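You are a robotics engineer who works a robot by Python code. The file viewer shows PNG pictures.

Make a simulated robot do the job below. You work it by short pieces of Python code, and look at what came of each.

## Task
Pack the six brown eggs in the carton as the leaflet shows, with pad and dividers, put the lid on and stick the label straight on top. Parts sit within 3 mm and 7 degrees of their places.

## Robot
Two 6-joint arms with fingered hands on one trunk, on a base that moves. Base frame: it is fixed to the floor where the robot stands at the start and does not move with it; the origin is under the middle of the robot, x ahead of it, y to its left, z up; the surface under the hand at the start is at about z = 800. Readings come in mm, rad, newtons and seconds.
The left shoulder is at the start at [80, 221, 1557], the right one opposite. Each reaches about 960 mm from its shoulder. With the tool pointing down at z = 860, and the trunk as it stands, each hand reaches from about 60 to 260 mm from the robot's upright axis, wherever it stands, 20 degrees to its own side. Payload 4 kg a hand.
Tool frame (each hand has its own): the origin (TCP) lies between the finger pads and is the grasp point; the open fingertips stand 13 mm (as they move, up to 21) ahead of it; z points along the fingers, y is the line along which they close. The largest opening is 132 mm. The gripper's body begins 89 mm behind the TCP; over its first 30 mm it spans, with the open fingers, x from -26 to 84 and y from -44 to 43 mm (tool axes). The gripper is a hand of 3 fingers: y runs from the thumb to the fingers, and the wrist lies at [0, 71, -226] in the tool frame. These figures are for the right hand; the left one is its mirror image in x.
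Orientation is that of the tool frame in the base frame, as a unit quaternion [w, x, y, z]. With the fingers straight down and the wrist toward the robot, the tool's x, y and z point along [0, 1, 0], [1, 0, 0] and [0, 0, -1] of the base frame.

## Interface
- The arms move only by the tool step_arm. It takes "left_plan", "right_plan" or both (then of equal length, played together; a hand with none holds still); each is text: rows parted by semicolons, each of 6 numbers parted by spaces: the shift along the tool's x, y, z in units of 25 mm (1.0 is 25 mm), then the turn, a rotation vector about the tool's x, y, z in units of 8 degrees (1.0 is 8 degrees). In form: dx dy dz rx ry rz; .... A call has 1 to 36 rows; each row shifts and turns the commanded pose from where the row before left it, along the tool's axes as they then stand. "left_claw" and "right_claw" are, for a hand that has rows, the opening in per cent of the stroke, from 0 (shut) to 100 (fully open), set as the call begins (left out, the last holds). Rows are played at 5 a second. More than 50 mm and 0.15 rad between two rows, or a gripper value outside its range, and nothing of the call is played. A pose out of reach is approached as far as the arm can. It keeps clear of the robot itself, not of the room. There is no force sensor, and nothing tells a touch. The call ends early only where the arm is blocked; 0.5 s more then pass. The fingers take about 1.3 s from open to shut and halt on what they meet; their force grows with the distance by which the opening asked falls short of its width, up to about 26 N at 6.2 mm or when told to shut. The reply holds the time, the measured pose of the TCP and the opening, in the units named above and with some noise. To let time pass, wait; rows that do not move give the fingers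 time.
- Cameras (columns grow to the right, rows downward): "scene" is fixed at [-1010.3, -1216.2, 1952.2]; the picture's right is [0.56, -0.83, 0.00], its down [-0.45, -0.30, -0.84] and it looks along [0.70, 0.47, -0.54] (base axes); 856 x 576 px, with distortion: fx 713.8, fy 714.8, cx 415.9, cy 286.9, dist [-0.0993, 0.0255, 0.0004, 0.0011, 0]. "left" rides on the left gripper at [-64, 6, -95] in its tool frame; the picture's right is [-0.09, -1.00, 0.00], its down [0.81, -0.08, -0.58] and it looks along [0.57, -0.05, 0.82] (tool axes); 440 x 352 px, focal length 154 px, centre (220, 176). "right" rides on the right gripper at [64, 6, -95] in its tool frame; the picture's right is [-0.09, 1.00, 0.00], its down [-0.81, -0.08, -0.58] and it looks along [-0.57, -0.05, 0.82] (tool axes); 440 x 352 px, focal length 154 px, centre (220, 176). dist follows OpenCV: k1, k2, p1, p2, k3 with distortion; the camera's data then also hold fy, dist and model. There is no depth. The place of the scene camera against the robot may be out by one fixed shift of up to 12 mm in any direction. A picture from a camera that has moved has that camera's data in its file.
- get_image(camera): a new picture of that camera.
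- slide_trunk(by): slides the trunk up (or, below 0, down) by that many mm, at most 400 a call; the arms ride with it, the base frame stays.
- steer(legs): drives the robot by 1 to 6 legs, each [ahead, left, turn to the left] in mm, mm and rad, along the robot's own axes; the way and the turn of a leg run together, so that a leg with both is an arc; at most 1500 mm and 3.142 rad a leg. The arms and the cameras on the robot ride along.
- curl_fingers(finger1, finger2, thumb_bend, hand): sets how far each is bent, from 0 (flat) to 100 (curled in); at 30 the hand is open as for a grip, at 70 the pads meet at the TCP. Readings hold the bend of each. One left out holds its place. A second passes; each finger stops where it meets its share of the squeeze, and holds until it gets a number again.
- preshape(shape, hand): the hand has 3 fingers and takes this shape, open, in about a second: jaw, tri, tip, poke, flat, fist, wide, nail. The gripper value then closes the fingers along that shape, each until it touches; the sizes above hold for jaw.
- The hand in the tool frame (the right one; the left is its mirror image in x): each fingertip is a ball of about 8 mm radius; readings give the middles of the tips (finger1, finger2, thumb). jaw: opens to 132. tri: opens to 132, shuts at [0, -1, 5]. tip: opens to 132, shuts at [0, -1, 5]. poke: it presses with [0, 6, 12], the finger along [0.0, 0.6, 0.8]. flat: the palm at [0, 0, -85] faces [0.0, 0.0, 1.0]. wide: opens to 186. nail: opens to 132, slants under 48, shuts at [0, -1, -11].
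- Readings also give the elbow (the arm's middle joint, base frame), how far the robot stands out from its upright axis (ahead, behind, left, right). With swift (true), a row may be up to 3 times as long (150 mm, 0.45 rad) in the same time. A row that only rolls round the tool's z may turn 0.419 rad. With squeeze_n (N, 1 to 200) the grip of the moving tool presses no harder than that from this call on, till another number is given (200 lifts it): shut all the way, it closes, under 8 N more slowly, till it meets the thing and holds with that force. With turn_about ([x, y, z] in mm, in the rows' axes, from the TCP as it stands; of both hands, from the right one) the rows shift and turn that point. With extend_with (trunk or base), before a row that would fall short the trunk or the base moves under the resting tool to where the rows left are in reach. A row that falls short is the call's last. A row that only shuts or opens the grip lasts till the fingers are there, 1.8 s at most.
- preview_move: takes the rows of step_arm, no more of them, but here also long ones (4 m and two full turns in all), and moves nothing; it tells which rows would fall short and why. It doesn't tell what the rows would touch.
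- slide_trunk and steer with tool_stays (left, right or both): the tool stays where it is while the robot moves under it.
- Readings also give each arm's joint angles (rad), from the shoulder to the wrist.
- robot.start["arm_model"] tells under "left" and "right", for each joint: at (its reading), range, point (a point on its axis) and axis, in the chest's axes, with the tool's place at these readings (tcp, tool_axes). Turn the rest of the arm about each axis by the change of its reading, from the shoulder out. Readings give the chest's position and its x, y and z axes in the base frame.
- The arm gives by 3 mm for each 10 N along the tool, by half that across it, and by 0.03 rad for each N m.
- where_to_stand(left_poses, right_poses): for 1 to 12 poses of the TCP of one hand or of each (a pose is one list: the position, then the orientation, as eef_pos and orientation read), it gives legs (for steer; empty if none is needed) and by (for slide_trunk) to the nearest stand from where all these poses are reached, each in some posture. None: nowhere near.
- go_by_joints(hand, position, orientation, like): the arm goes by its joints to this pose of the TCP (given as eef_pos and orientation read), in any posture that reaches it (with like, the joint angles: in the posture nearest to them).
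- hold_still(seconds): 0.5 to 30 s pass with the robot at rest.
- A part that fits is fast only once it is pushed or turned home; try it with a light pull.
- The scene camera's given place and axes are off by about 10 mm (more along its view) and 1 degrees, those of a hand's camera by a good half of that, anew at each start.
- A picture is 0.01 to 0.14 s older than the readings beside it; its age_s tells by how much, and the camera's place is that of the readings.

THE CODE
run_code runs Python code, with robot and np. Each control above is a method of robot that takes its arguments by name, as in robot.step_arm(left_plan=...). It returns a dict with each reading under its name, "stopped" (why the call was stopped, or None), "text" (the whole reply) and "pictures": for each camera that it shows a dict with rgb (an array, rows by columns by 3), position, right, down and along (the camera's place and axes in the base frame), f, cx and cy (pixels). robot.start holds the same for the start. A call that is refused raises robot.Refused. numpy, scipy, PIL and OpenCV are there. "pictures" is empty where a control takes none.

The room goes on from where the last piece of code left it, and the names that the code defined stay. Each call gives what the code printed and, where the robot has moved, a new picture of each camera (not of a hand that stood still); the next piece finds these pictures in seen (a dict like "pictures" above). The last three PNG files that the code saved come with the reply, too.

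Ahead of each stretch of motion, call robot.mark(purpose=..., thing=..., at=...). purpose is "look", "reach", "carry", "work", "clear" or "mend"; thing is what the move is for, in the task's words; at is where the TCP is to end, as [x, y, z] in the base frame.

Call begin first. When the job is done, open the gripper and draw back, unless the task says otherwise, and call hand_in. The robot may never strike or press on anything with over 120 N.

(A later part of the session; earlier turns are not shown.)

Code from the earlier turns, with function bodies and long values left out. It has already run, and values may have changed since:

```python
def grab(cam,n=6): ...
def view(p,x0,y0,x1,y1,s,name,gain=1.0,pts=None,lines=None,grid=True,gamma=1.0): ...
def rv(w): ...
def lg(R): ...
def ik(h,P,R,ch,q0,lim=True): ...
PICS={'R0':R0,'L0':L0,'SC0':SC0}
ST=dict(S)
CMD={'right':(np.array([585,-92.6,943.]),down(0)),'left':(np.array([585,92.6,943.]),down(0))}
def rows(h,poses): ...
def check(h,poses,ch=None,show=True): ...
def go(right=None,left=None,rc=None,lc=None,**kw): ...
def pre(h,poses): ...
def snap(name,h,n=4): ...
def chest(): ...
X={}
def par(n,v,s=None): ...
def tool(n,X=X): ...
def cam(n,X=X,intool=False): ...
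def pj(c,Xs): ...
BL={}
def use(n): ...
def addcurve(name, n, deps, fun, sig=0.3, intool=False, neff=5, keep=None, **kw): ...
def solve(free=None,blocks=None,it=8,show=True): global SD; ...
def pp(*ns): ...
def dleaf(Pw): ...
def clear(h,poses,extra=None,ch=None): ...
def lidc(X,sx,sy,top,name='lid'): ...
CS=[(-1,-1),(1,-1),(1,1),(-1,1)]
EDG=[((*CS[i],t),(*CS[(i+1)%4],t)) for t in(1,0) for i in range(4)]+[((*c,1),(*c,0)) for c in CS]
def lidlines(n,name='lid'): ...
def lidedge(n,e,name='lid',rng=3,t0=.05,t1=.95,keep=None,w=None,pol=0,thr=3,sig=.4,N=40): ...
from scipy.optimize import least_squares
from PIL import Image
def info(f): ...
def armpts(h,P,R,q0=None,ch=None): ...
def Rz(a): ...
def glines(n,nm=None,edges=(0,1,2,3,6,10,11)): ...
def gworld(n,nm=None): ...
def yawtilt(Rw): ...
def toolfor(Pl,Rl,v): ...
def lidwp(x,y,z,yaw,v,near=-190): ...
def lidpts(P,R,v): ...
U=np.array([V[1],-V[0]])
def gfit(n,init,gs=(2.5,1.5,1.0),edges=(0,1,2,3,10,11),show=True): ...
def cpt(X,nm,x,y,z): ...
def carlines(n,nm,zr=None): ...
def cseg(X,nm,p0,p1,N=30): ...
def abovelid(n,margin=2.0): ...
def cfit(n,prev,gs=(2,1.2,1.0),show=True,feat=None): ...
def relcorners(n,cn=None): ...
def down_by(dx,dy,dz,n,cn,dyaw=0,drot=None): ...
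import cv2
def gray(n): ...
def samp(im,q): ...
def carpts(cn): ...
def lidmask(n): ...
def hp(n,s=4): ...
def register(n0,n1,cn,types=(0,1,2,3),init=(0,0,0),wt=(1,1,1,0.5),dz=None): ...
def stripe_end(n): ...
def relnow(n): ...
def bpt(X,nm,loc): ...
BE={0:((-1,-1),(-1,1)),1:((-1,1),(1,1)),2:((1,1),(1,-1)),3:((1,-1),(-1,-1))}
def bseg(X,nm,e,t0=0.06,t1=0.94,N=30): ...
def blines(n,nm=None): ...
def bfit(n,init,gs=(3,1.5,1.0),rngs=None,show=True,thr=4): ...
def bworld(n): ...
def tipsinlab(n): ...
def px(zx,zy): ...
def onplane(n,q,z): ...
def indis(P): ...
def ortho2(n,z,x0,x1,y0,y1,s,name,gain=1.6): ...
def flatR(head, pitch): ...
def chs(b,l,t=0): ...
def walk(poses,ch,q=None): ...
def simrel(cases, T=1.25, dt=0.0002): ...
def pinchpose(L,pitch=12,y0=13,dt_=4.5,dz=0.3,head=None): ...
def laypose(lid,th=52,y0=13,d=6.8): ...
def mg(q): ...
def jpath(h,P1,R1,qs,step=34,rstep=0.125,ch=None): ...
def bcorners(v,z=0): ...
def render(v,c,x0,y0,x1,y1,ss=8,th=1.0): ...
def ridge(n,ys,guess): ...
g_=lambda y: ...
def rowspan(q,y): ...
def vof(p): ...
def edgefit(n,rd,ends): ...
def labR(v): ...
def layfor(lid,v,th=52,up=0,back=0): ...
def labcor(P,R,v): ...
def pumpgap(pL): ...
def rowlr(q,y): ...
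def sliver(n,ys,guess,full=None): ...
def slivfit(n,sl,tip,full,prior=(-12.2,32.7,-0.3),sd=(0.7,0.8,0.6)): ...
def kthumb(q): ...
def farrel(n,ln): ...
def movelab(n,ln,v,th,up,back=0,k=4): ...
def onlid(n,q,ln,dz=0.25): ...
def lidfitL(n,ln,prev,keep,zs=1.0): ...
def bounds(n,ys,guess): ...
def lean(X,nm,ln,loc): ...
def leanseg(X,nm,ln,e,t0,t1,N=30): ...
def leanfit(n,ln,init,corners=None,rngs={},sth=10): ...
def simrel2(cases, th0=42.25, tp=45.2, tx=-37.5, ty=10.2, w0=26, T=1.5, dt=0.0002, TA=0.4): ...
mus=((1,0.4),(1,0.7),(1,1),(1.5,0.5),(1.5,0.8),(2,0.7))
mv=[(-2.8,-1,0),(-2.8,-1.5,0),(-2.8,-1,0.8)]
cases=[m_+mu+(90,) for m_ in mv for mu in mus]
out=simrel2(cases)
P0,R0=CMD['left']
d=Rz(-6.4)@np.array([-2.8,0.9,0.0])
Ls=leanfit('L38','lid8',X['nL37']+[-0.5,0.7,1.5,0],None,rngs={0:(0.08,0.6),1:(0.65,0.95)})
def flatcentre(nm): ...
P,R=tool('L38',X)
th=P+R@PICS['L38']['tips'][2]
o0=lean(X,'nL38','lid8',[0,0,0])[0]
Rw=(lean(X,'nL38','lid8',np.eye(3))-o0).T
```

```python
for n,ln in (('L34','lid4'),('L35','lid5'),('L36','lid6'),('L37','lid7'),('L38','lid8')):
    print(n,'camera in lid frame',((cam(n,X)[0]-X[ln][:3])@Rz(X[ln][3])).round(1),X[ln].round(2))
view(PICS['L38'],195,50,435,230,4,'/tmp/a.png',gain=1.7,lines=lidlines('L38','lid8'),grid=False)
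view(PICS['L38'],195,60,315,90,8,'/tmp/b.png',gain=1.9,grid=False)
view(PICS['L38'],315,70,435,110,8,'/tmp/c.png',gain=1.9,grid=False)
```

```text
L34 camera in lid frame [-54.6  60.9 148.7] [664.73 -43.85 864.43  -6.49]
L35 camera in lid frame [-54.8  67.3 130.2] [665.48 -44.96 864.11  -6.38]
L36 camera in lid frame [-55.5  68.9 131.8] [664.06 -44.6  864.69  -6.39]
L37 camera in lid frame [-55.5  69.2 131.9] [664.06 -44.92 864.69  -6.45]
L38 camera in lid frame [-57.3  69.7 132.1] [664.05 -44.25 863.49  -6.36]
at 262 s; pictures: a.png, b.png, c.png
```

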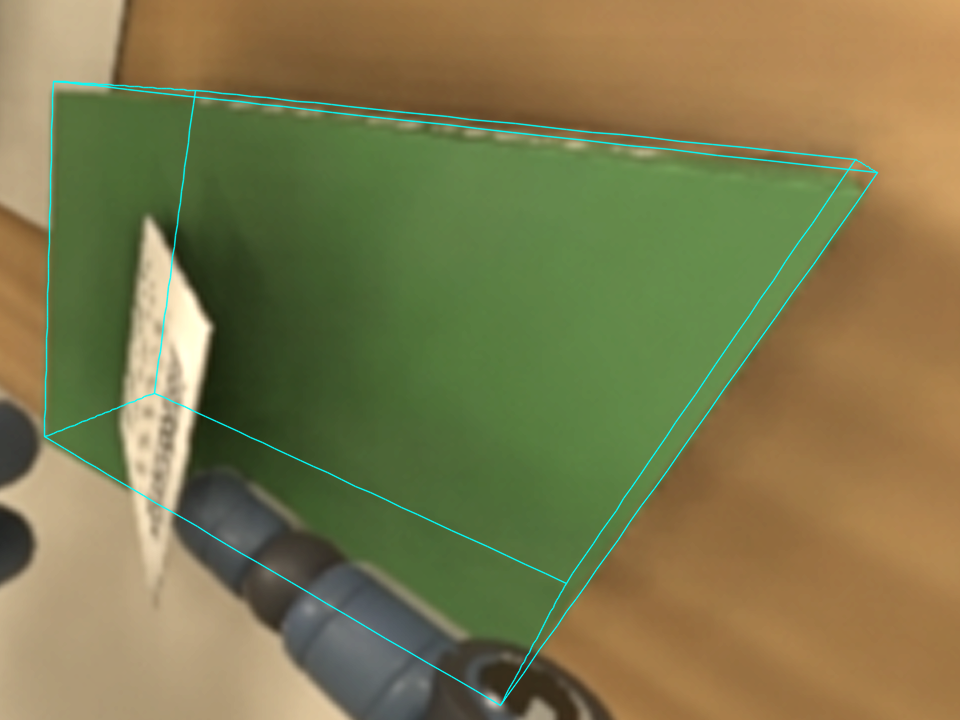

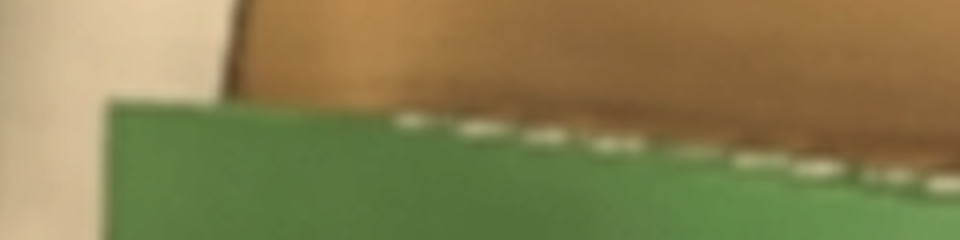

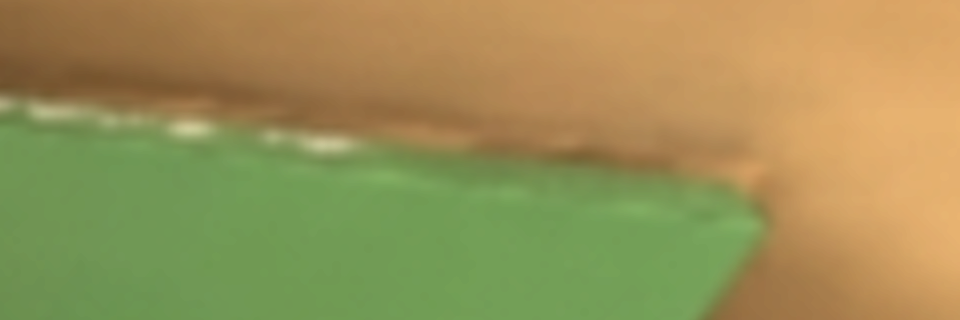

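```python
def lidfit2(n,ln,prev,pts):
    use(n); par(ln,prev,(4,4,1.2,2)); c=cam(n,X)
    def f_(p):
        X[ln]=p; return np.r_[np.concatenate([pj(c,lidc(X,*k,ln)).ravel()-np.array(q) for k,q in pts.items()])/0.5,(p[2]-prev[2])/1.2]
    r_=least_squares(f_,prev); X[ln]=r_.x; print('corner fit',r_.x.round(2),r_.fun.round(1))
    for k in [k for k in BL if k.startswith(ln+'E')]: BL.pop(k)
    for rng in (1.2,1.0):
        lidedge(n,0,ln,rng=rng,t0=0.04,t1=0.92); lidedge(n,2,ln,rng=rng,t0=0.03,t1=0.8)
        lidedge(n,3,ln,rng=rng,t0=0.72,t1=0.98,sig=0.25)
        lidedge(n,1,ln,rng=rng,t0=0.02,t1=0.2,sig=0.3)
        lidedge(n,7,ln,rng=rng,t0=0.02,t1=0.25,sig=0.5)
        solve(free=[ln],blocks=lambda k:k.startswith(ln+'E'),show=(rng<1.1))
    pp(ln); print([k for k in BL if k.startswith(ln+'E')],'corner residuals',[(pj(c,lidc(X,*k,ln)).ravel()-np.array(q)).round(1).tolist() for k,q in pts.items()])
lidfit2('L38','lid9',X['lid8'],{(-1,-1,1):(208.4,72.6),(-1,1,1):(411.2,97.7),(1,-1,1):(206.0,160.0)})
Ls=leanfit('L38','lid9',X['nL38']+[-1.5,0,0,0],None,rngs={0:(0.08,0.6),1:(0.65,0.95)}); print('flat centre',flatcentre('nL38'))
view(PICS['L38'],195,50,435,230,4,'/tmp/a.png',gain=1.7,lines=lidlines('L38','lid9')+Ls,grid=False)
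PICS['SC14']=grab('scene',10)
c=cam('SC14',X); d=X['labd']
LL=[pj(c,leanseg(X,'nL38','lid9',e,0,1,4)) for e in range(4)]
view(PICS['SC14'],365,195,420,255,15,'/tmp/b.png',gain=1.6,lines=lidlines('SC14','lid9')+LL,grid=False)
```

```text
corner fit [666.09 -44.47 863.21  -6.41] [-0.1 -0.3 -0.   0.   0.1  0.4 -0.2]
rms 1.28 {'lid9E3@L38': 5.1}
lid9 [665.57 -44.46 863.6   -6.62] +- [0.09 0.1  0.22 0.09]
['lid9E0@L38', 'lid9E2@L38', 'lid9E3@L38', 'lid9E1@L38', 'lid9E7@L38'] corner residuals [[-0.2, -1.1], [0.8, -0.4], [-0.2, -0.2]]
rms 0.17 {}
nL38 [  0.57 -41.06  -1.16  41.9 ] +- [0.2  0.17 0.28 0.13]
flat centre [ 1.39 -0.57 -1.16]
at 262 s; pictures: a.png, b.png
```

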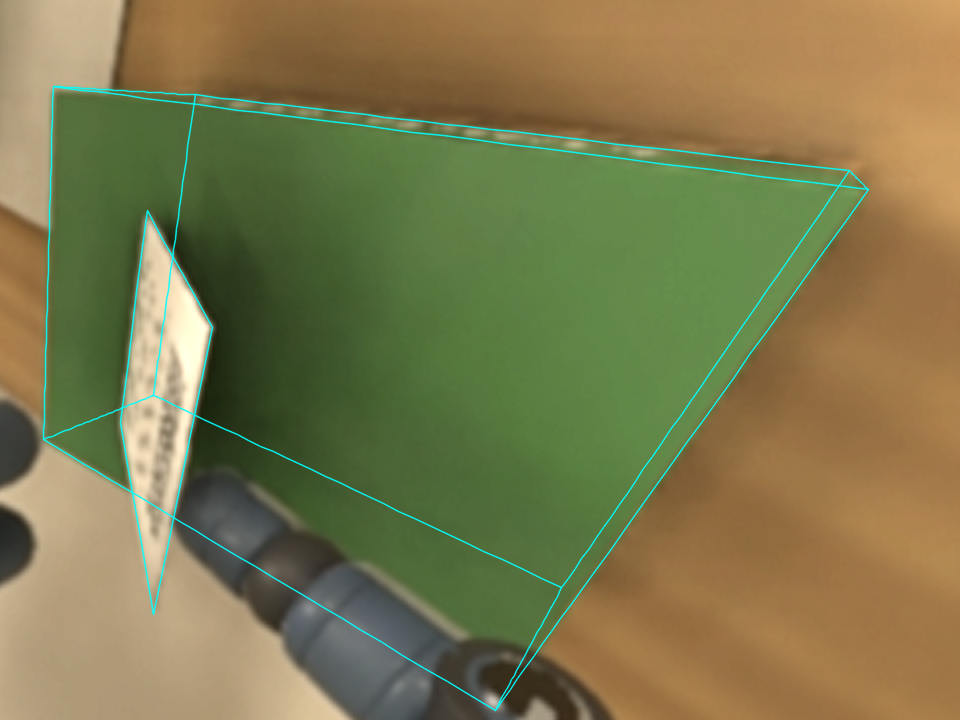

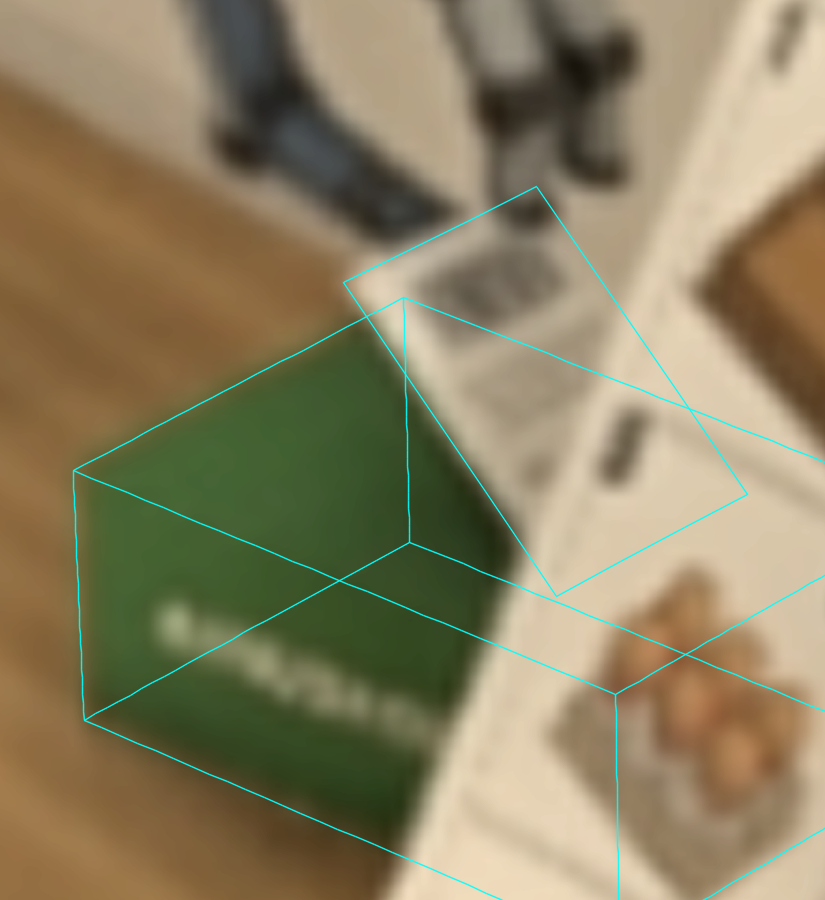

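```python
X['lid9']=np.array([666.05,-44.47,863.3,-6.45])
P0,R0=CMD['left']
r=go(left=[(P0,R0)],lc=84)
snap('L39','left',10); use('L39'); print(PICS['L39']['tips'])
view(PICS['L39'],195,50,435,230,4,'/tmp/a.png',gain=1.4,grid=False)
```

```text
left t 263.4 meas [675.6 -35.4 926.8] [-97.5  -44.83   0.74] | meas-cmd [ 1.68 -0.54  0.  ] [ 0.08  0.21 -0.28] | w 111.4 bend [37.0, 37.0, 36.0] q [0.024, 0.7, 0.0, 0.963, 0.084, -1.641, -1.45] chest [-45.8, 22.2, 1407.5] stopped None
[[-11.7  62.8   6.1]
 [ 12.5  64.    6.2]
 [ -0.1 -65.1   4.4]]
at 263 s; pictures: scene, left, a.png
```

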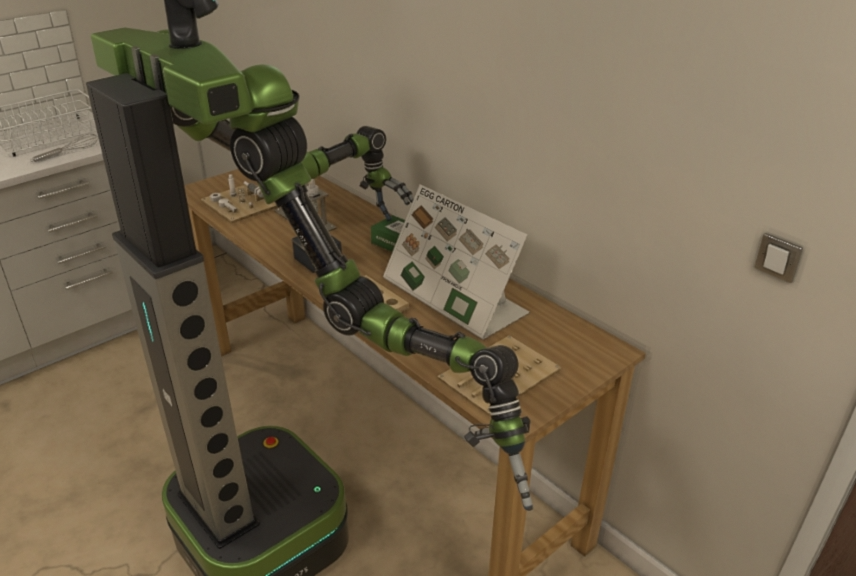

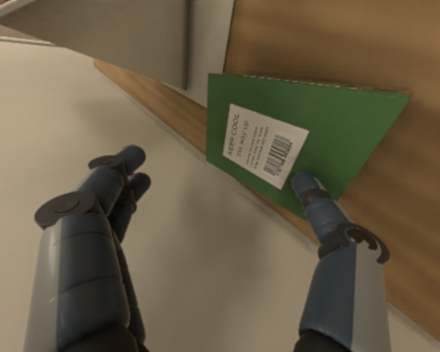

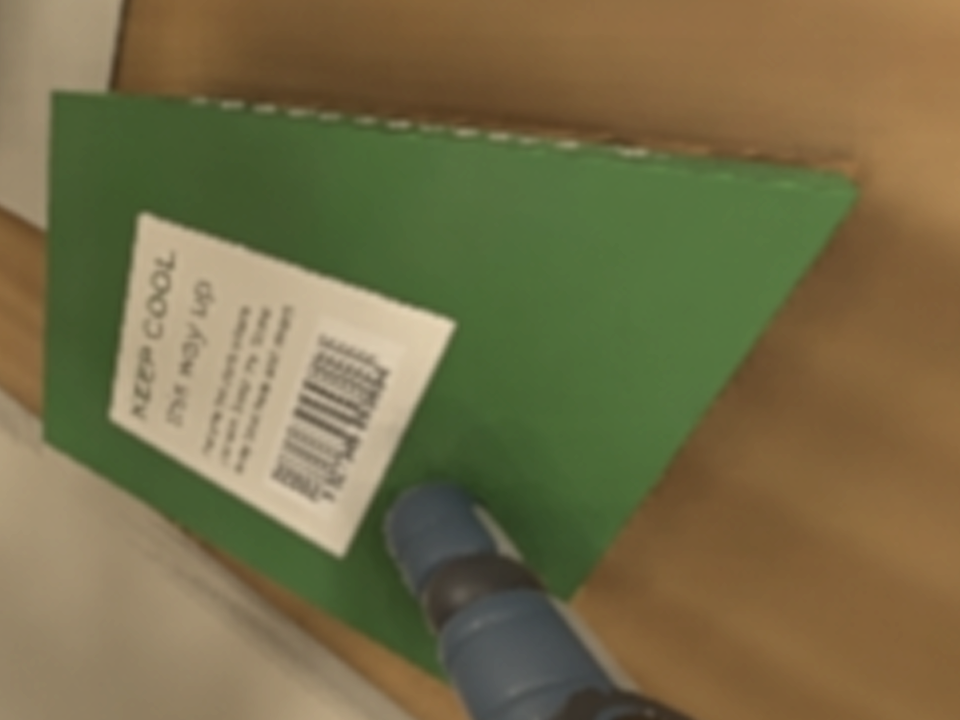

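```python
def lidfit3(n,ln,prev,pts=None,spec=None):
    use(n); par(ln,prev,(4,4,1.2,2)); c=cam(n,X)
    for k in [k for k in BL if k.startswith(ln+'E') or k.startswith(ln+'P')]: BL.pop(k)
    for rng in (1.6,1.2,1.0):
        for e,t0,t1 in spec: lidedge(n,e,ln,rng=rng,t0=t0,t1=t1,sig=0.3)
        solve(free=[ln],blocks=lambda k:k.startswith(ln+'E'),show=(rng<1.1))
    pp(ln)
    if pts: print('corner residuals',[(pj(c,lidc(X,*k,ln)).ravel()-np.array(q)).round(1).tolist() for k,q in pts.items()])
pts={(-1,-1,1):(208.2,72.8),(-1,1,1):(410,97.6),(1,-1,1):(205.9,160.0)}
lidfit3('L39','lidA',X['lid9'],pts,[(0,0.05,0.92),(2,0.03,0.8),(1,0.03,0.72),(3,0.88,0.99)])
Ls=leanfit('L39','lidA',[0.5,-43,-1,0],{0:(309.2,130.8),1:(230.3,103),2:(222.3,154.3),3:(280.8,189.3)},sth=0.3); print('centre x,y,yaw',flatcentre('nL39'))
view(PICS['L39'],195,50,435,230,4,'/tmp/a.png',gain=1.4,lines=lidlines('L39','lidA')+Ls,grid=False)
# camera-model-free check by the homography of the lid's four top edges
c=cam('L39',X); d=X['lidd']; o=X['lidA']; s=6
xs=np.arange(65,-65,-1/s); ys=np.arange(90,-90,-1/s); YY,XX=np.meshgrid(ys,xs)
Pw=np.c_[XX.ravel(),YY.ravel(),np.zeros(XX.size)]@Rz(o[3]).T+o[:3]; q=pj(c,Pw).astype(np.float32)
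im=np.clip(cv2.remap(PICS['L39']['rgb'],q[:,0].reshape(XX.shape),q[:,1].reshape(XX.shape),cv2.INTER_CUBIC)*1.3,0,255).astype(np.uint8).copy()
for a,b in ((40.5,30.4),(78.06,53.63)): cv2.rectangle(im,(int((90-a)*s),int((65-b)*s)),(int((90+a)*s),int((65+b)*s)),(255,0,0),1)
Image.fromarray(im).save('/tmp/b.png')
```

```text
rms 0.65 {}
lidA [665.7  -44.83 864.02  -6.55] +- [0.2  0.08 0.19 0.16]
corner residuals [[-0.8, -0.7], [0.4, -0.0], [-0.6, 0.1]]
corners [  0.46 -43.89  -3.74  -0.82] [ 0.3 -0.  -0.4 -0.2 -0.1  0.3 -0.2  0.1]
rms 0.1 {}
nL39 [  0.52 -43.85  -3.44  -0.07] +- [0.2  0.12 0.24 0.24]
centre x,y,yaw [ 2.95 -3.43 -3.44]
at 263 s; pictures: a.png, b.png
```

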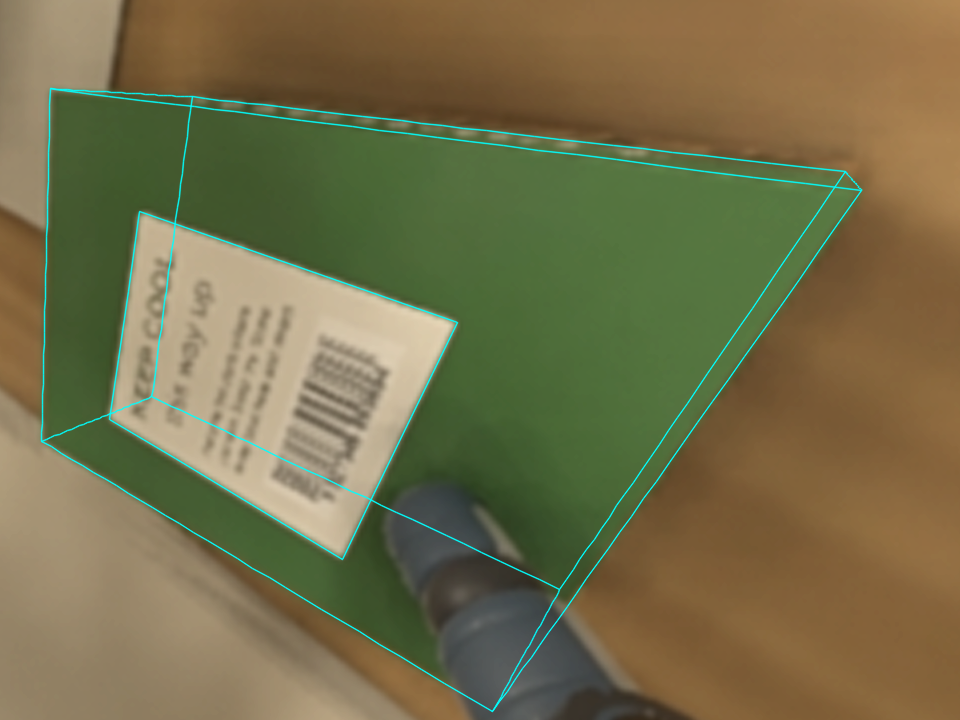

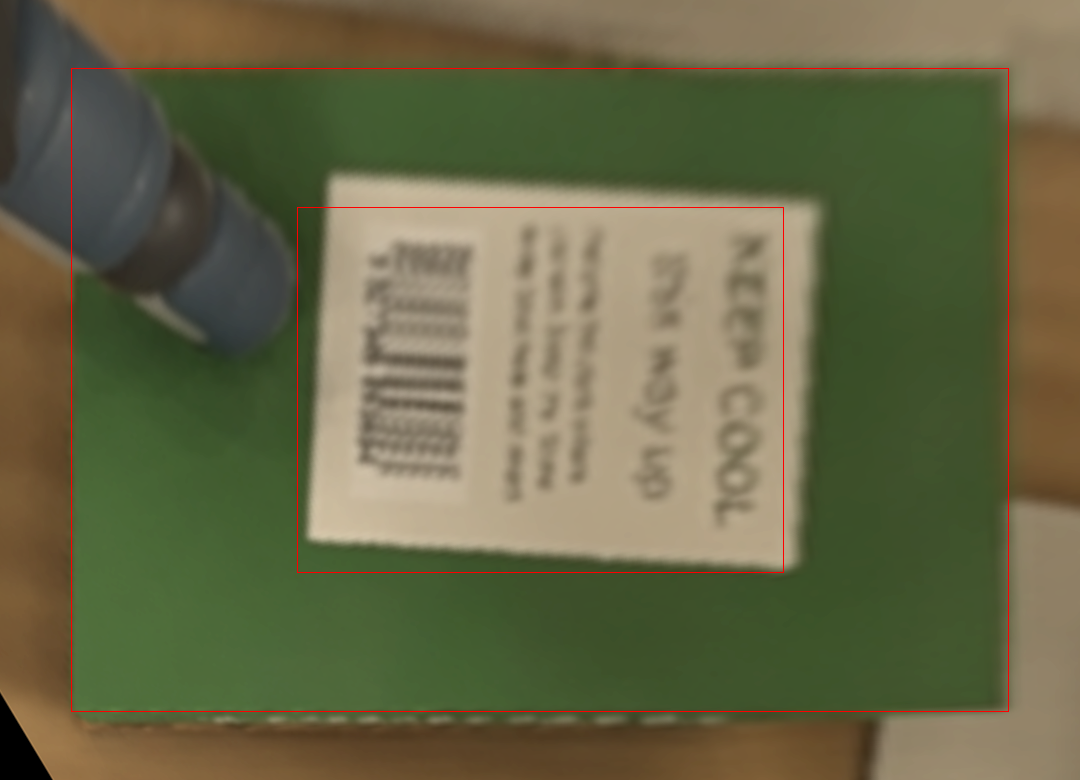

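```python
TB=np.array([0.0,-64.8,4.4]); RT=8.6
def ballin(n,ln):
    P,R=tool(n,X); o=X[ln]; b=(P+R@TB-o[:3])@Rz(o[3]); b[2]-=RT; return b
print('thumb bottom in lid frame',ballin('L39','lidA').round(2))
def ballpose(ln,x,y,h,R):
    o=X[ln]; B=o[:3]+Rz(o[3])@np.array([x,y,h+RT]); return B-R@TB,R
Rn=flatR(-96.5,59)
for nm_,b in [('xpush',(41,20,0)),('ypush',(20,-53,0)),('press',(0,0,0))]:
    P,R=ballpose('lidA',*b,Rn); q,e=ik('left',P,R,chest(),np.array(ST['left_joint angles']),False); print(nm_,P.round(),q.round(2),round(mg(q),2),round(e,2)); clear('left',[(P,R)])
    A,_,_,_,_=armpts('left',P,R,q); print('  arm-leaflet',int((dleaf(A[:,:3])-A[:,3]).min()))
def ballpath(n,ln,pts,R1=None,k=None):
    # pts: thumb-bottom points in the lid frame; relative to the pose measured in picture n
    P0,R0=CMD['left']; b0=ballin(n,ln); B0=P0+R0@TB; Rc=Rz(X[ln][3]); w=np.zeros(3) if R1 is None else lg(R1@R0.T); out=[]
    for i,p in enumerate(pts):
        R=rv(w*min(1,(i+1)/(k or len(pts))))@R0; out.append((B0+Rc@(np.array(p,float)-b0)-R@TB,R))
    return out
b0=ballin('L39','lidA')
pL=ballpath('L39','lidA',[(b0[0]+5,b0[1]-2,b0[2]+1),(22,38,9),(33,28,8),(40,21,6),(41,20,3)],Rn,4)
check('left',pL); pre('left',pL)
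```

```text
thumb bottom in lid frame [ 8.94 53.55  5.57]
xpush [703. -83. 910.] [-0.11  1.09  0.    0.21 -0.16 -1.34 -1.27] 0.18 1.63
leaflet gap [100] wall gap 18.0
  arm-leaflet 100
ypush [ 673. -153.  910.] [-0.23  1.09  0.    0.21 -0.15 -1.35 -1.16] 0.18 3.27
leaflet gap [32] wall gap 29.0
  arm-leaflet 31
press [660. -98. 910.] [-0.16  0.8   0.    0.78 -0.15 -1.63 -1.27] 0.38 0.0
leaflet gap [59] wall gap 56.0
  arm-leaflet 58
left 5 0.39/5 0.41/5 0.47/5 0.32/3 0.18/3 [-0.11  1.09  0.    0.21 -0.16 -1.35 -1.27]
every row is in reach
left fingertips at the last pose, as now bent (base frame): [[683.0, -138.0, 940.0], [707.0, -141.0, 940.0], [708.0, -29.0, 876.0]]
at 263 s; pictures: scene
```

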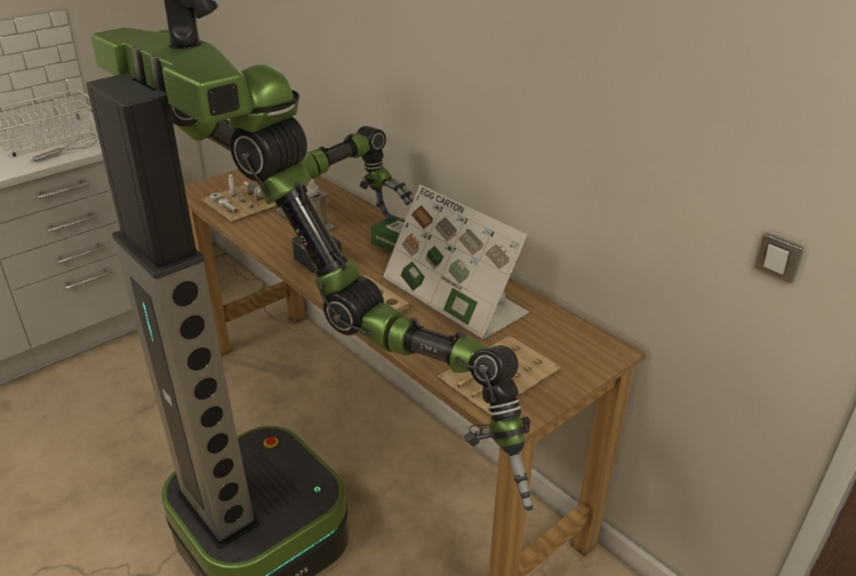

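```python
def leanR(head,pitch,ln_): return rv(Rz(-20)@np.array([0,-np.radians(ln_),0]))@flatR(head,pitch)
import itertools
for head,pitch,ln_ in itertools.product((-96,-85),(50,55),(6,11)):
    R=leanR(head,pitch,ln_); s=''
    for nm_,b in [('x',(41,20,0)),('y',(20,-53,0)),('p',(0,0,0))]:
        P,_=ballpose('lidA',*b,R); A,q,m,J,e=armpts('left',P,R)
        Fg=np.array([list(P+R@np.array(t[:3]))+[t[3]] for t in [(12,64,5,9),(-12,64,5,9),(12,62,-50,14),(-12,62,-50,14)]]); A=np.vstack([A,Fg])
        s+=f' | {nm_} q4 {q[3]:.2f} m {m:.2f} leaf {int((dleaf(A[:,:3])-A[:,3]).min())} wall {int((778-A[:,:2]@U-A[:,3]).min())}'
    print(head,pitch,ln_,'link from vertical %.0f'%np.degrees(np.arccos(-R[2,2])),s)
```

```text
-96 50 6 link from vertical 42  | x q4 0.79 m 0.54 leaf 96 wall 53 | y q4 0.80 m 0.53 leaf 49 wall 64 | p q4 1.05 m 0.42 leaf 56 wall 91
-96 50 11 link from vertical 44  | x q4 0.95 m 0.56 leaf 92 wall 64 | y q4 0.96 m 0.55 leaf 40 wall 74 | p q4 1.17 m 0.47 leaf 52 wall 101
-96 55 6 link from vertical 37  | x q4 0.76 m 0.53 leaf 92 wall 52 | y q4 0.75 m 0.52 leaf 39 wall 63 | p q4 1.02 m 0.40 leaf 51 wall 90
-96 55 11 link from vertical 39  | x q4 0.93 m 0.54 leaf 87 wall 62 | y q4 0.92 m 0.53 leaf 40 wall 73 | p q4 1.15 m 0.44 leaf 46 wall 100
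-85 50 6 link from vertical 43  | x q4 0.85 m 0.51 leaf 103 wall 39 | y q4 0.86 m 0.50 leaf 36 wall 50 | p q4 1.09 m 0.40 leaf 62 wall 77
-85 50 11 link from vertical 46  | x q4 1.00 m 0.54 leaf 98 wall 47 | y q4 1.01 m 0.53 leaf 37 wall 58 | p q4 1.21 m 0.45 leaf 58 wall 85
-85 55 6 link from vertical 38  | x q4 0.79 m 0.49 leaf 101 wall 36 | y q4 0.78 m 0.49 leaf 26 wall 47 | p q4 1.04 m 0.38 leaf 60 wall 74
-85 55 11 link from vertical 41  | x q4 0.95 m 0.51 leaf 95 wall 43 | y q4 0.95 m 0.51 leaf 27 wall 54 | p q4 1.17 m 0.42 leaf 54 wall 81
at 263 s; pictures: none, as the robot has not moved
```

```python
Rn=leanR(-96.5,57,8)
pL=ballpath('L39','lidA',[(b0[0]+4,b0[1]-2,b0[2]+1.5),(21,41,10),(32,30,9),(40,22,6.5),(41.5,20,3.5)],Rn,4)
check('left',pL); t=robot.preview_move(left_plan=rows('left',pL))['text']; print(t[:50])
if t.startswith('every row'):
    robot.mark(purpose='mend',thing='label',at=[float(x) for x in np.round(pL[-1][0])])
    r=go(left=pL,squeeze_n=200)
    snap('L40','left',10); use('L40'); print(PICS['L40']['tips'])
    view(PICS['L40'],190,40,440,260,4,'/tmp/a.png',gain=1.4,lines=lidlines('L40','lidA'),grid=False)
```

```text
left 5 0.39/5 0.41/5 0.46/5 0.49/5 0.51/5 [-0.1   0.77  0.    0.84 -0.12 -1.5  -1.31]
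every row is in reach
left fingertips at the last 
left t 265.0 meas [696.2 -78.6 916.8] [-102.    -34.48    9.53] | meas-cmd [-0.76  0.58  0.63] [ 0.02 -0.07 -0.2 ] | w 111.4 bend [37.0, 37.0, 36.0] q [-0.101, 0.749, 0.0, 0.883, -0.119, -1.518, -1.319] chest [-45.8, 22.1, 1407.5] stopped None
[[-11.7  62.8   6.1]
 [ 12.5  64.    6.2]
 [ -0.1 -65.1   4.4]]
at 265 s; pictures: scene, left, a.png
```

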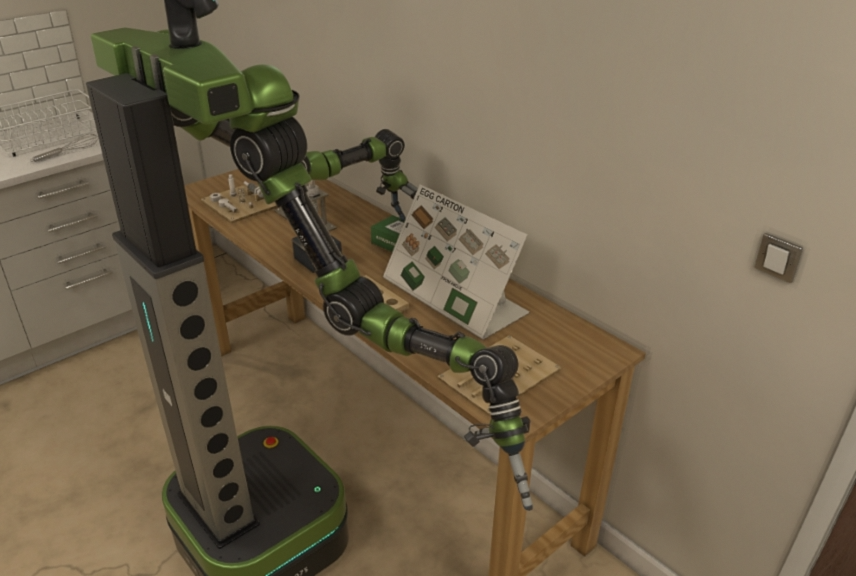

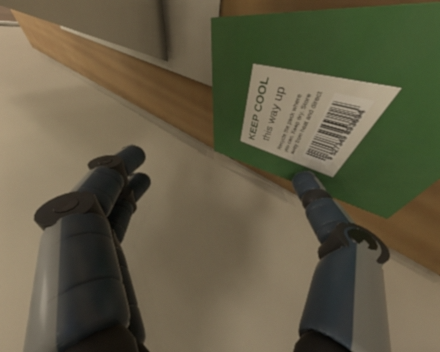

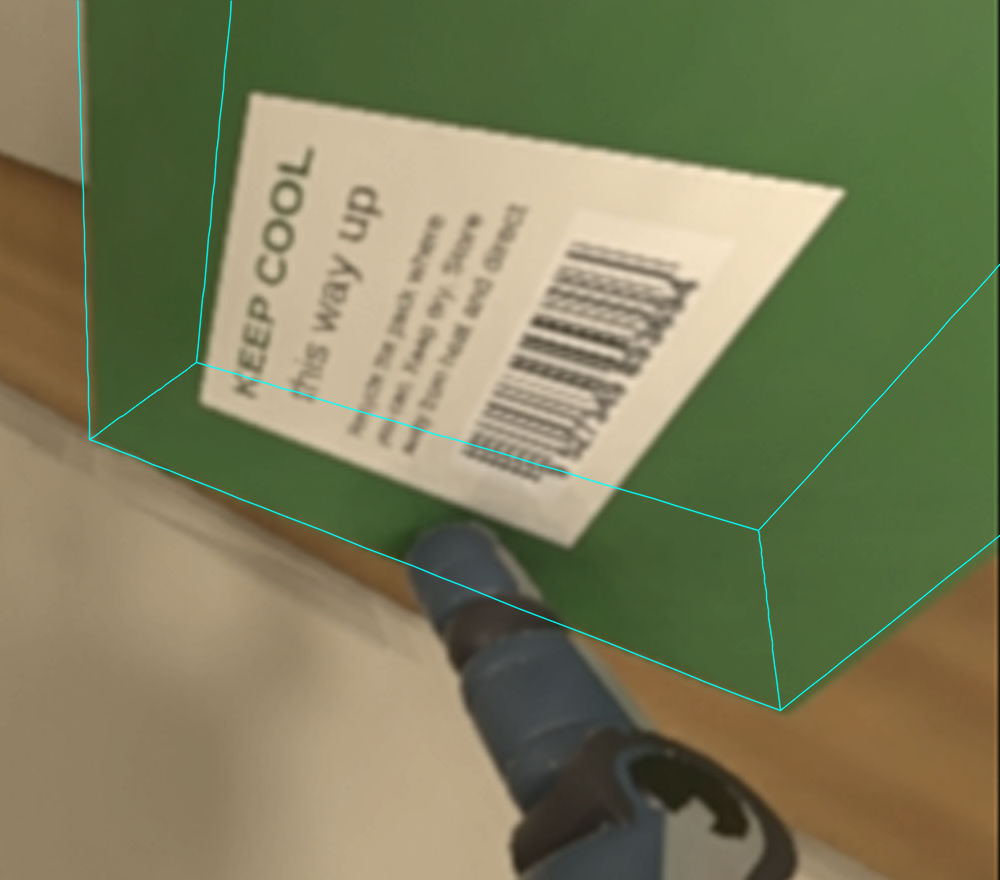

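```python
X['labd']=np.array(X['labd'],float)
def Tpt(X,nm,loc):
    v=X[nm]; return v[:3]+np.atleast_2d(loc)@(rv(np.radians(np.r_[v[4],v[5],0]))@Rz(v[3])).T
def Tseg(X,nm,e,t0,t1,N=40):
    d=X['lidd']; a=np.array([EDG[e][0][0]*d[0],EDG[e][0][1]*d[1],0]); b=np.array([EDG[e][1][0]*d[0],EDG[e][1][1]*d[1],0]); return Tpt(X,nm,a+(b-a)*np.linspace(t0,t1,N)[:,None])
def Sseg(X,nm,sn,e,t0,t1,N=40):
    s=X[sn]; d=X['labs']; a=np.array([EDG[e][0][0]*d[0],EDG[e][0][1]*d[1],0]); b=np.array([EDG[e][1][0]*d[0],EDG[e][1][1]*d[1],0])
    return Tpt(X,nm,(a+(b-a)*np.linspace(t0,t1,N)[:,None])@Rz(s[2]).T+[s[0],s[1],0.6])
par('labs',[30.3,40.3],(0.4,0.4))
def thumbmask(n):
    m=np.zeros((352,440),np.uint8)
    cv2.fillPoly(m,[np.array([(288,178),(296,167),(312,166),(322,176),(345,215),(392,232),(395,352),(290,352),(314,238),(300,205)],np.int32)],1)
    cv2.fillPoly(m,[np.array([(30,200),(85,150),(140,138),(155,180),(150,352),(20,352)],np.int32)],1)
    return lambda q: 3<q[0]<436 and 3<q[1]<348 and m[int(round(q[1])),int(round(q[0]))]==0
def topfit(n,prevT,prevS,gs=(4,2,1.2,1.0),edges=(0,1,2,3),mask=None,name='/tmp/a.png',box=(190,0,440,230,4)):
    use(n); T,S='T'+n,'S'+n; par(T,np.r_[prevT[:4],0,0],(4,4,3,2,0.25,0.25)); par(S,prevS,(6,6,6)); k=mask or thumbmask(n)
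    for q in [q for q in BL if q.startswith(T+'_')]: BL.pop(q)
    for rng in gs:
        for e in edges: addcurve(T+'_L%d'%e,n,[T,'lidd'],(lambda X,e=e:Tseg(X,T,e,0.03,0.97)),sig=0.3,keep=k,rng=rng,thr=2.5)
        for e in range(4): addcurve(T+'_S%d'%e,n,[T,S,'labs'],(lambda X,e=e:Sseg(X,T,S,e,0.05,0.95)),sig=0.25,keep=k,rng=rng,thr=4)
        solve(free=[T,S,'labs'],blocks=lambda q:q.startswith(T+'_'),show=rng==gs[-1])
    pp(T,S,'labs'); c=cam(n,X)
    P,R=tool(n,X); v=X[T]; Rl_=rv(np.radians(np.r_[v[4],v[5],0]))@Rz(v[3]); b=(P+R@TB-v[:3])@Rl_; b[2]-=RT; BALL[n]=b; print('thumb bottom',b.round(2))
    if name: view(PICS[n],*box,name,gain=1.3,lines=[pj(c,Tseg(X,T,e,0,1,5)) for e in range(4)]+[pj(c,Sseg(X,T,S,e,0,1,5)) for e in range(4)],grid=False)
BALL={}
topfit('L40',X['lidA']+[0.3,0.8,0,0],[2.9,-3.4,-3.4])
```

```text
rms 0.51 {'TL40_L1@L40': 2.9}
TL40 [665.96 -43.57 863.93  -6.48   0.03  -0.11] +- [0.07 0.16 0.13 0.08 0.17 0.18]
SL40 [ 2.7  -3.14 -3.48] +- [0.09 0.15 0.13]
labs [30.32 40.42] +- [0.07 0.07]
thumb bottom [40.6  19.69  3.87]
at 265 s; pictures: a.png
```

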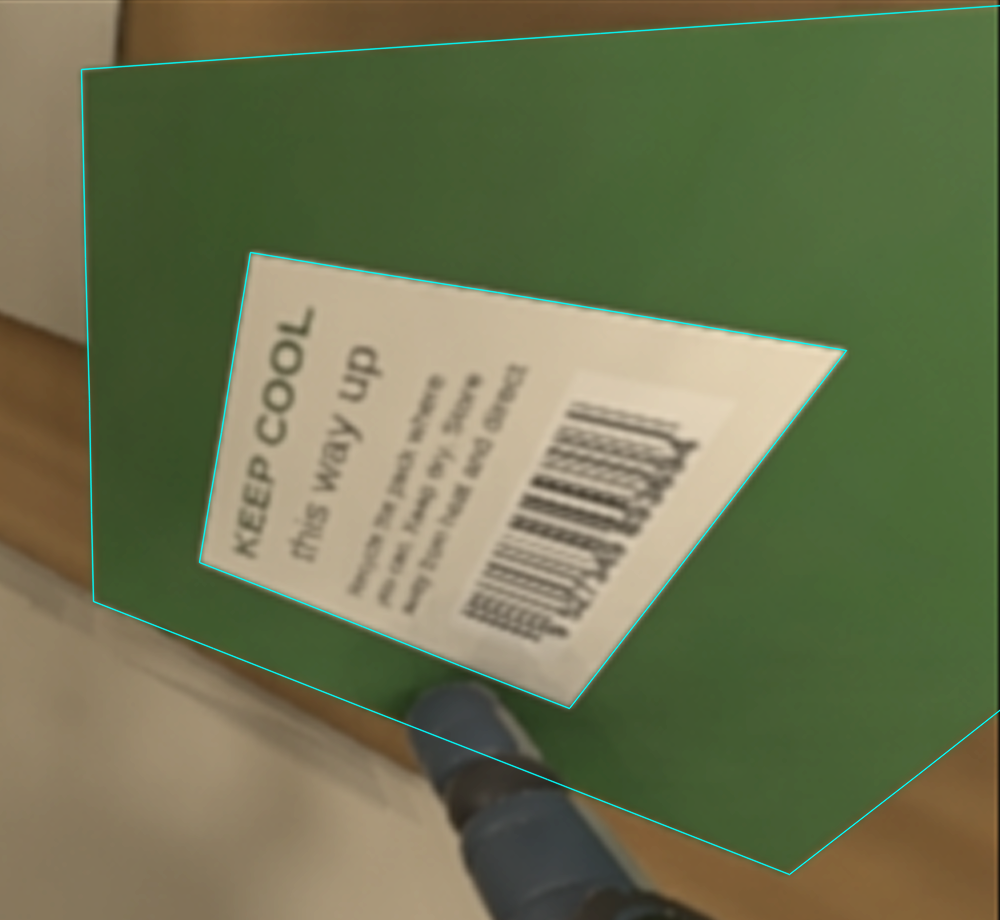

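```python
def bpath(n,pts):
    P0,R0=CMD['left']; Rc=Rz(X['T'+n][3]); return [(P0+Rc@(np.array(p,float)-BALL[n]),R0) for p in pts]
b=BALL['L40']
pL=bpath('L40',[(b[0],b[1],1.5),(b[0],b[1],-0.5),(b[0],b[1],-0.5),(b[0]-3,b[1]+0.3,-0.5),(b[0]-6.0,b[1]+0.8,-0.5)])
r=go(left=pL)
snap('L41','left',10); print(PICS['L41']['tips']); topfit('L41',X['TL40'],X['SL40']+[-1.3,0,0.6])
```

```text
left t 266.4 meas [691.7 -78.4 915.6] [-102.41  -34.06    9.84] | meas-cmd [ 0.61 -0.69  3.8 ] [ 0.38 -0.41 -0.43] | w 110.0 bend [37.0, 37.0, 37.0] q [-0.105, 0.73, 0.0, 0.911, -0.126, -1.524, -1.319] chest [-46.3, 22.0, 1407.5] stopped None
[[-11.7  62.8   6.1]
 [ 12.5  64.    6.2]
 [  0.2 -64.2   3.7]]
rms 0.23 {}
TL41 [664.71 -44.18 864.67  -6.57   0.05  -0.09] +- [0.06 0.16 0.13 0.08 0.17 0.17]
SL41 [ 1.95 -3.08 -3.05] +- [0.09 0.15 0.13]
labs [30.33 40.41] +- [0.07 0.07]
thumb bottom [37.21 20.44  2.24]
at 266 s; pictures: scene, left, a.png
```

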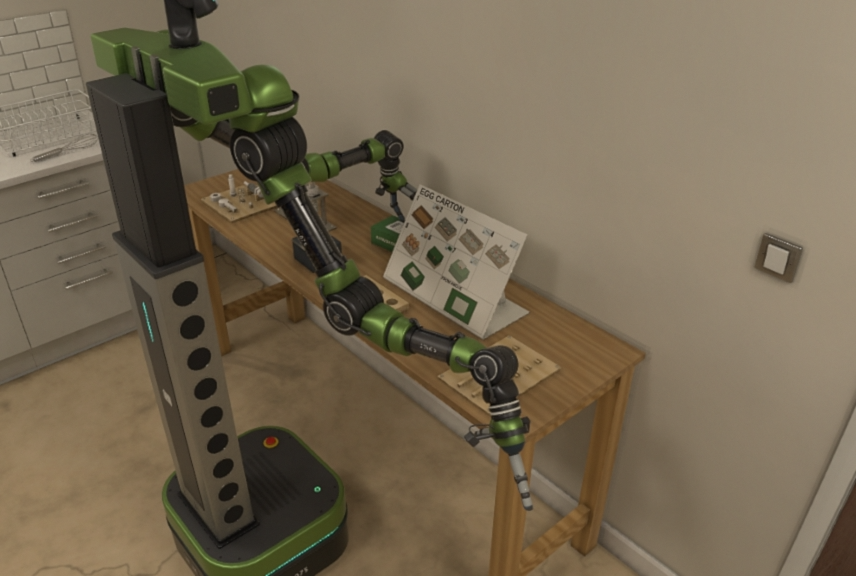

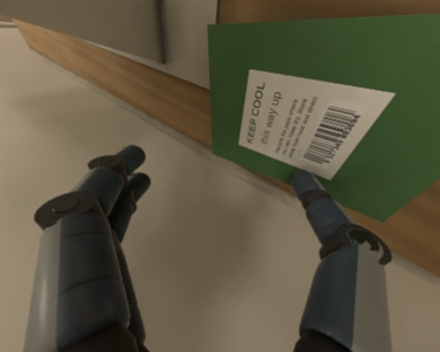

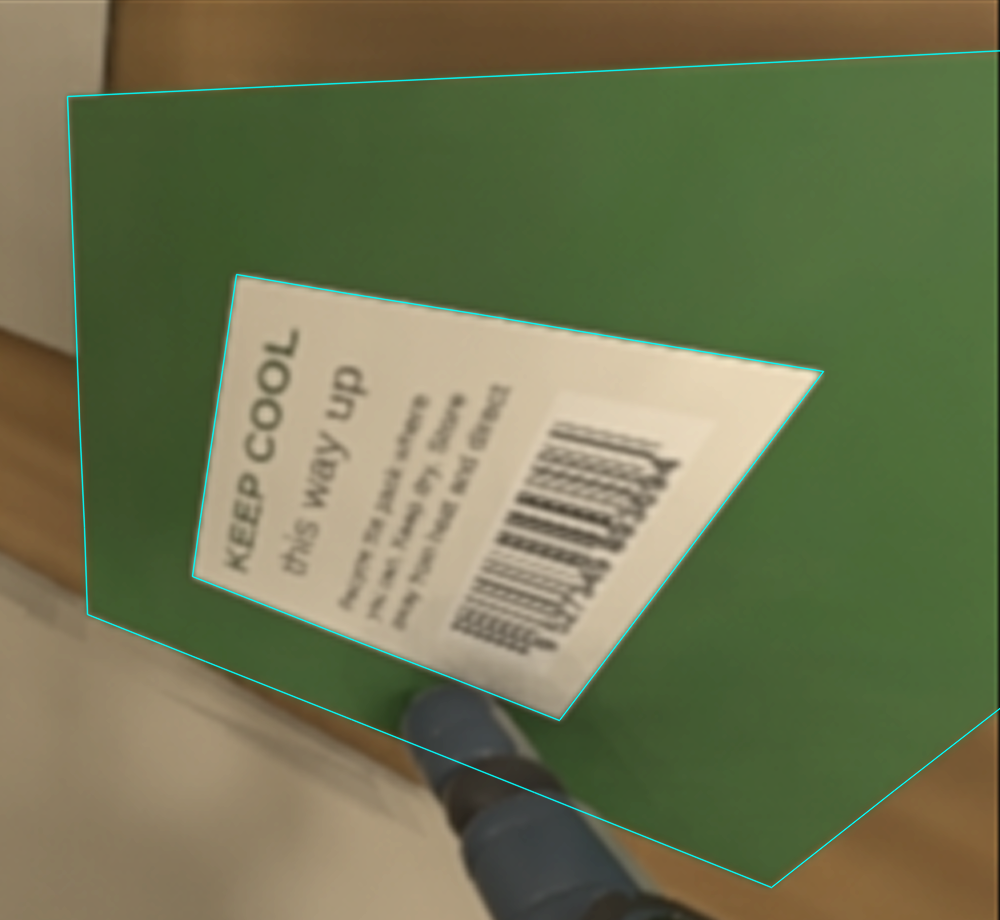

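```python
b=BALL['L41']
pL=bpath('L41',[(b[0],b[1],b[2]+1.9),(b[0]-1.1,b[1]+0.2,b[2]+1.9)])
r=go(left=pL)
snap('L42','left',10); print(PICS['L42']['tips']); topfit('L42',X['TL41'],X['SL41']+[-0.8,0,0.4])
```

```text
left t 267.4 meas [690.8 -79.  915.8] [-102.31  -34.21    9.83] | meas-cmd [ 0.78 -1.62  2.1 ] [ 0.23 -0.37 -0.33] | w 111.1 bend [37.0, 37.0, 37.0] q [-0.103, 0.724, 0.0, 0.923, -0.122, -1.532, -1.321] chest [-46.1, 21.9, 1407.5] stopped None
[[-11.7  62.8   6.1]
 [ 12.5  64.    6.2]
 [  1.1 -64.4   4.5]]
rms 0.24 {}
TL42 [665.01 -44.9  864.5   -6.5    0.03  -0.13] +- [0.06 0.16 0.13 0.08 0.17 0.17]
SL42 [ 0.84 -3.05 -2.11] +- [0.09 0.15 0.14]
labs [30.34 40.43] +- [0.07 0.07]
thumb bottom [35.61 20.46  2.87]
at 268 s; pictures: scene, a.png
```

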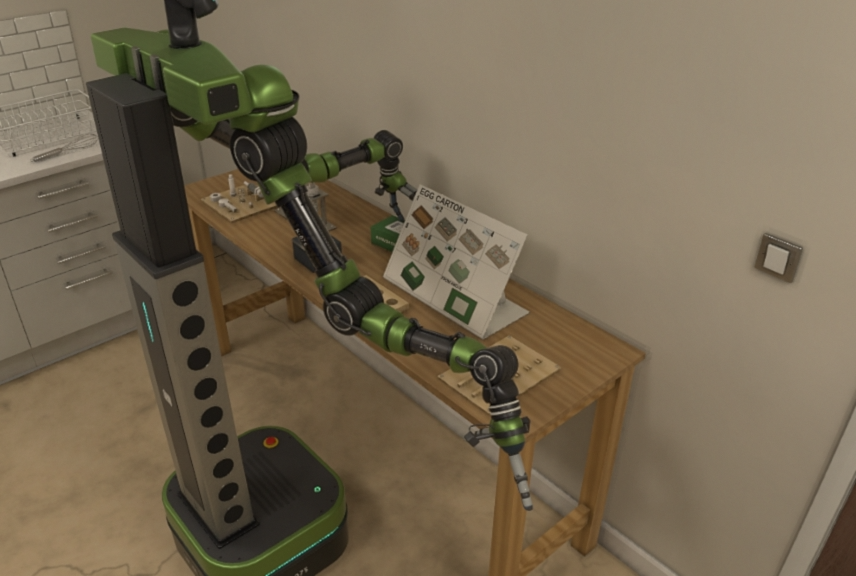

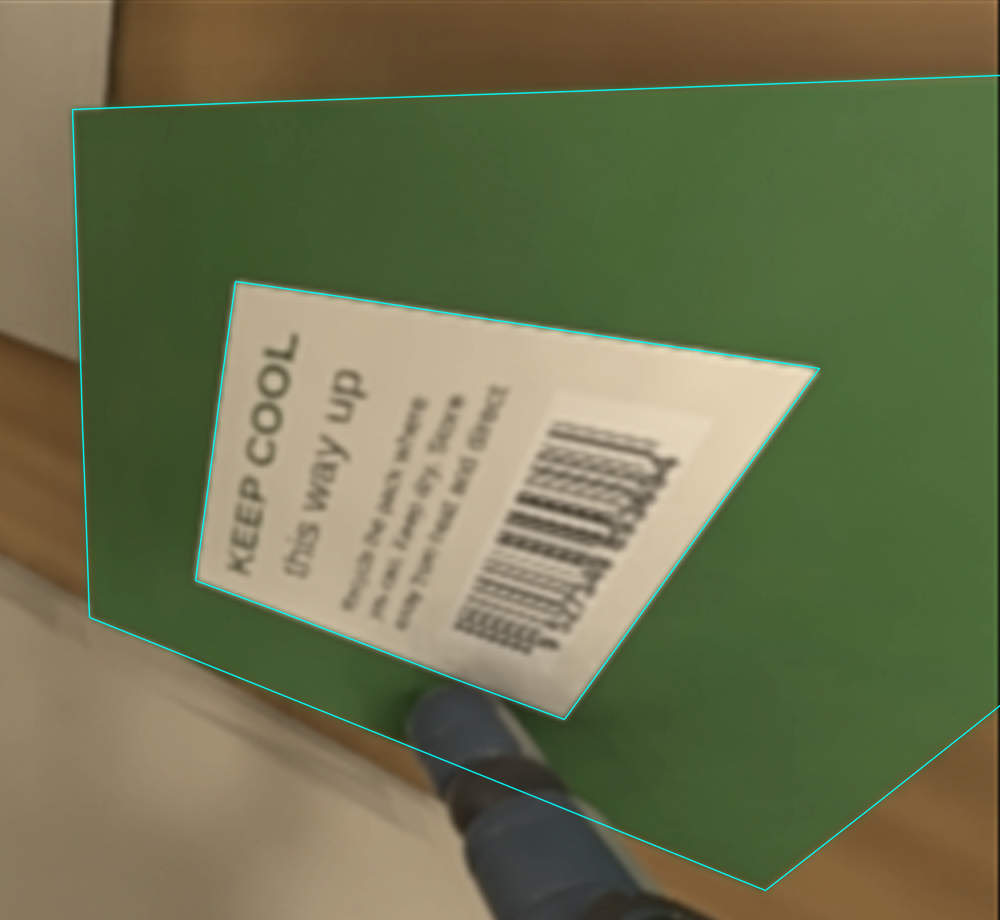

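```python
b=BALL['L42']; ov=1.5   # the command is this much below the thumb
pts=[(35.6,20.5,6.5),(35,10,9),(31,-14,9.5),(25,-40,9.5),(20.5,-54,8),(20,-56.5,5)]
pL=bpath('L42',[(x,y,z+ov) for x,y,z in pts])
check('left',pL); clear('left',pL); t=robot.preview_move(left_plan=rows('left',pL))['text']; print(t[:50])
if t.startswith('every row'):
    robot.mark(purpose='mend',thing='label',at=[float(x) for x in np.round(pL[-1][0])])
    r=go(left=pL)
    snap('L43','left',10); use('L43'); print(PICS['L43']['tips'])
    c=cam('L43',X); view(PICS['L43'],240,0,440,260,3.6,'/tmp/a.png',gain=1.3,lines=[pj(c,Tseg(X,'TL42',e,0,1,30)) for e in range(4)],grid=False)
```

```text
left 6 0.48/5 0.47/5 0.48/5 0.48/5 0.49/5 0.50/5 [-0.22  0.77  0.    0.83 -0.13 -1.51 -1.19]
leaflet gap [84, 76, 62, 50, 36, 33] wall gap 57.0
every row is in reach
left fingertips at the last 
left t 269.2 meas [ 665.6 -152.3  917.1] [-102.06  -34.58    9.68] | meas-cmd [-0.19 -0.21 -0.23] [-0.1  -0.17 -0.17] | w 111.6 bend [37.0, 37.0, 36.0] q [-0.227, 0.759, 0.0, 0.866, -0.131, -1.527, -1.194] chest [-45.9, 22.4, 1407.6] stopped None
[[-11.7  62.8   6.1]
 [ 12.5  64.    6.2]
 [  1.1 -64.4   4.5]]
at 269 s; pictures: scene, left, a.png
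```

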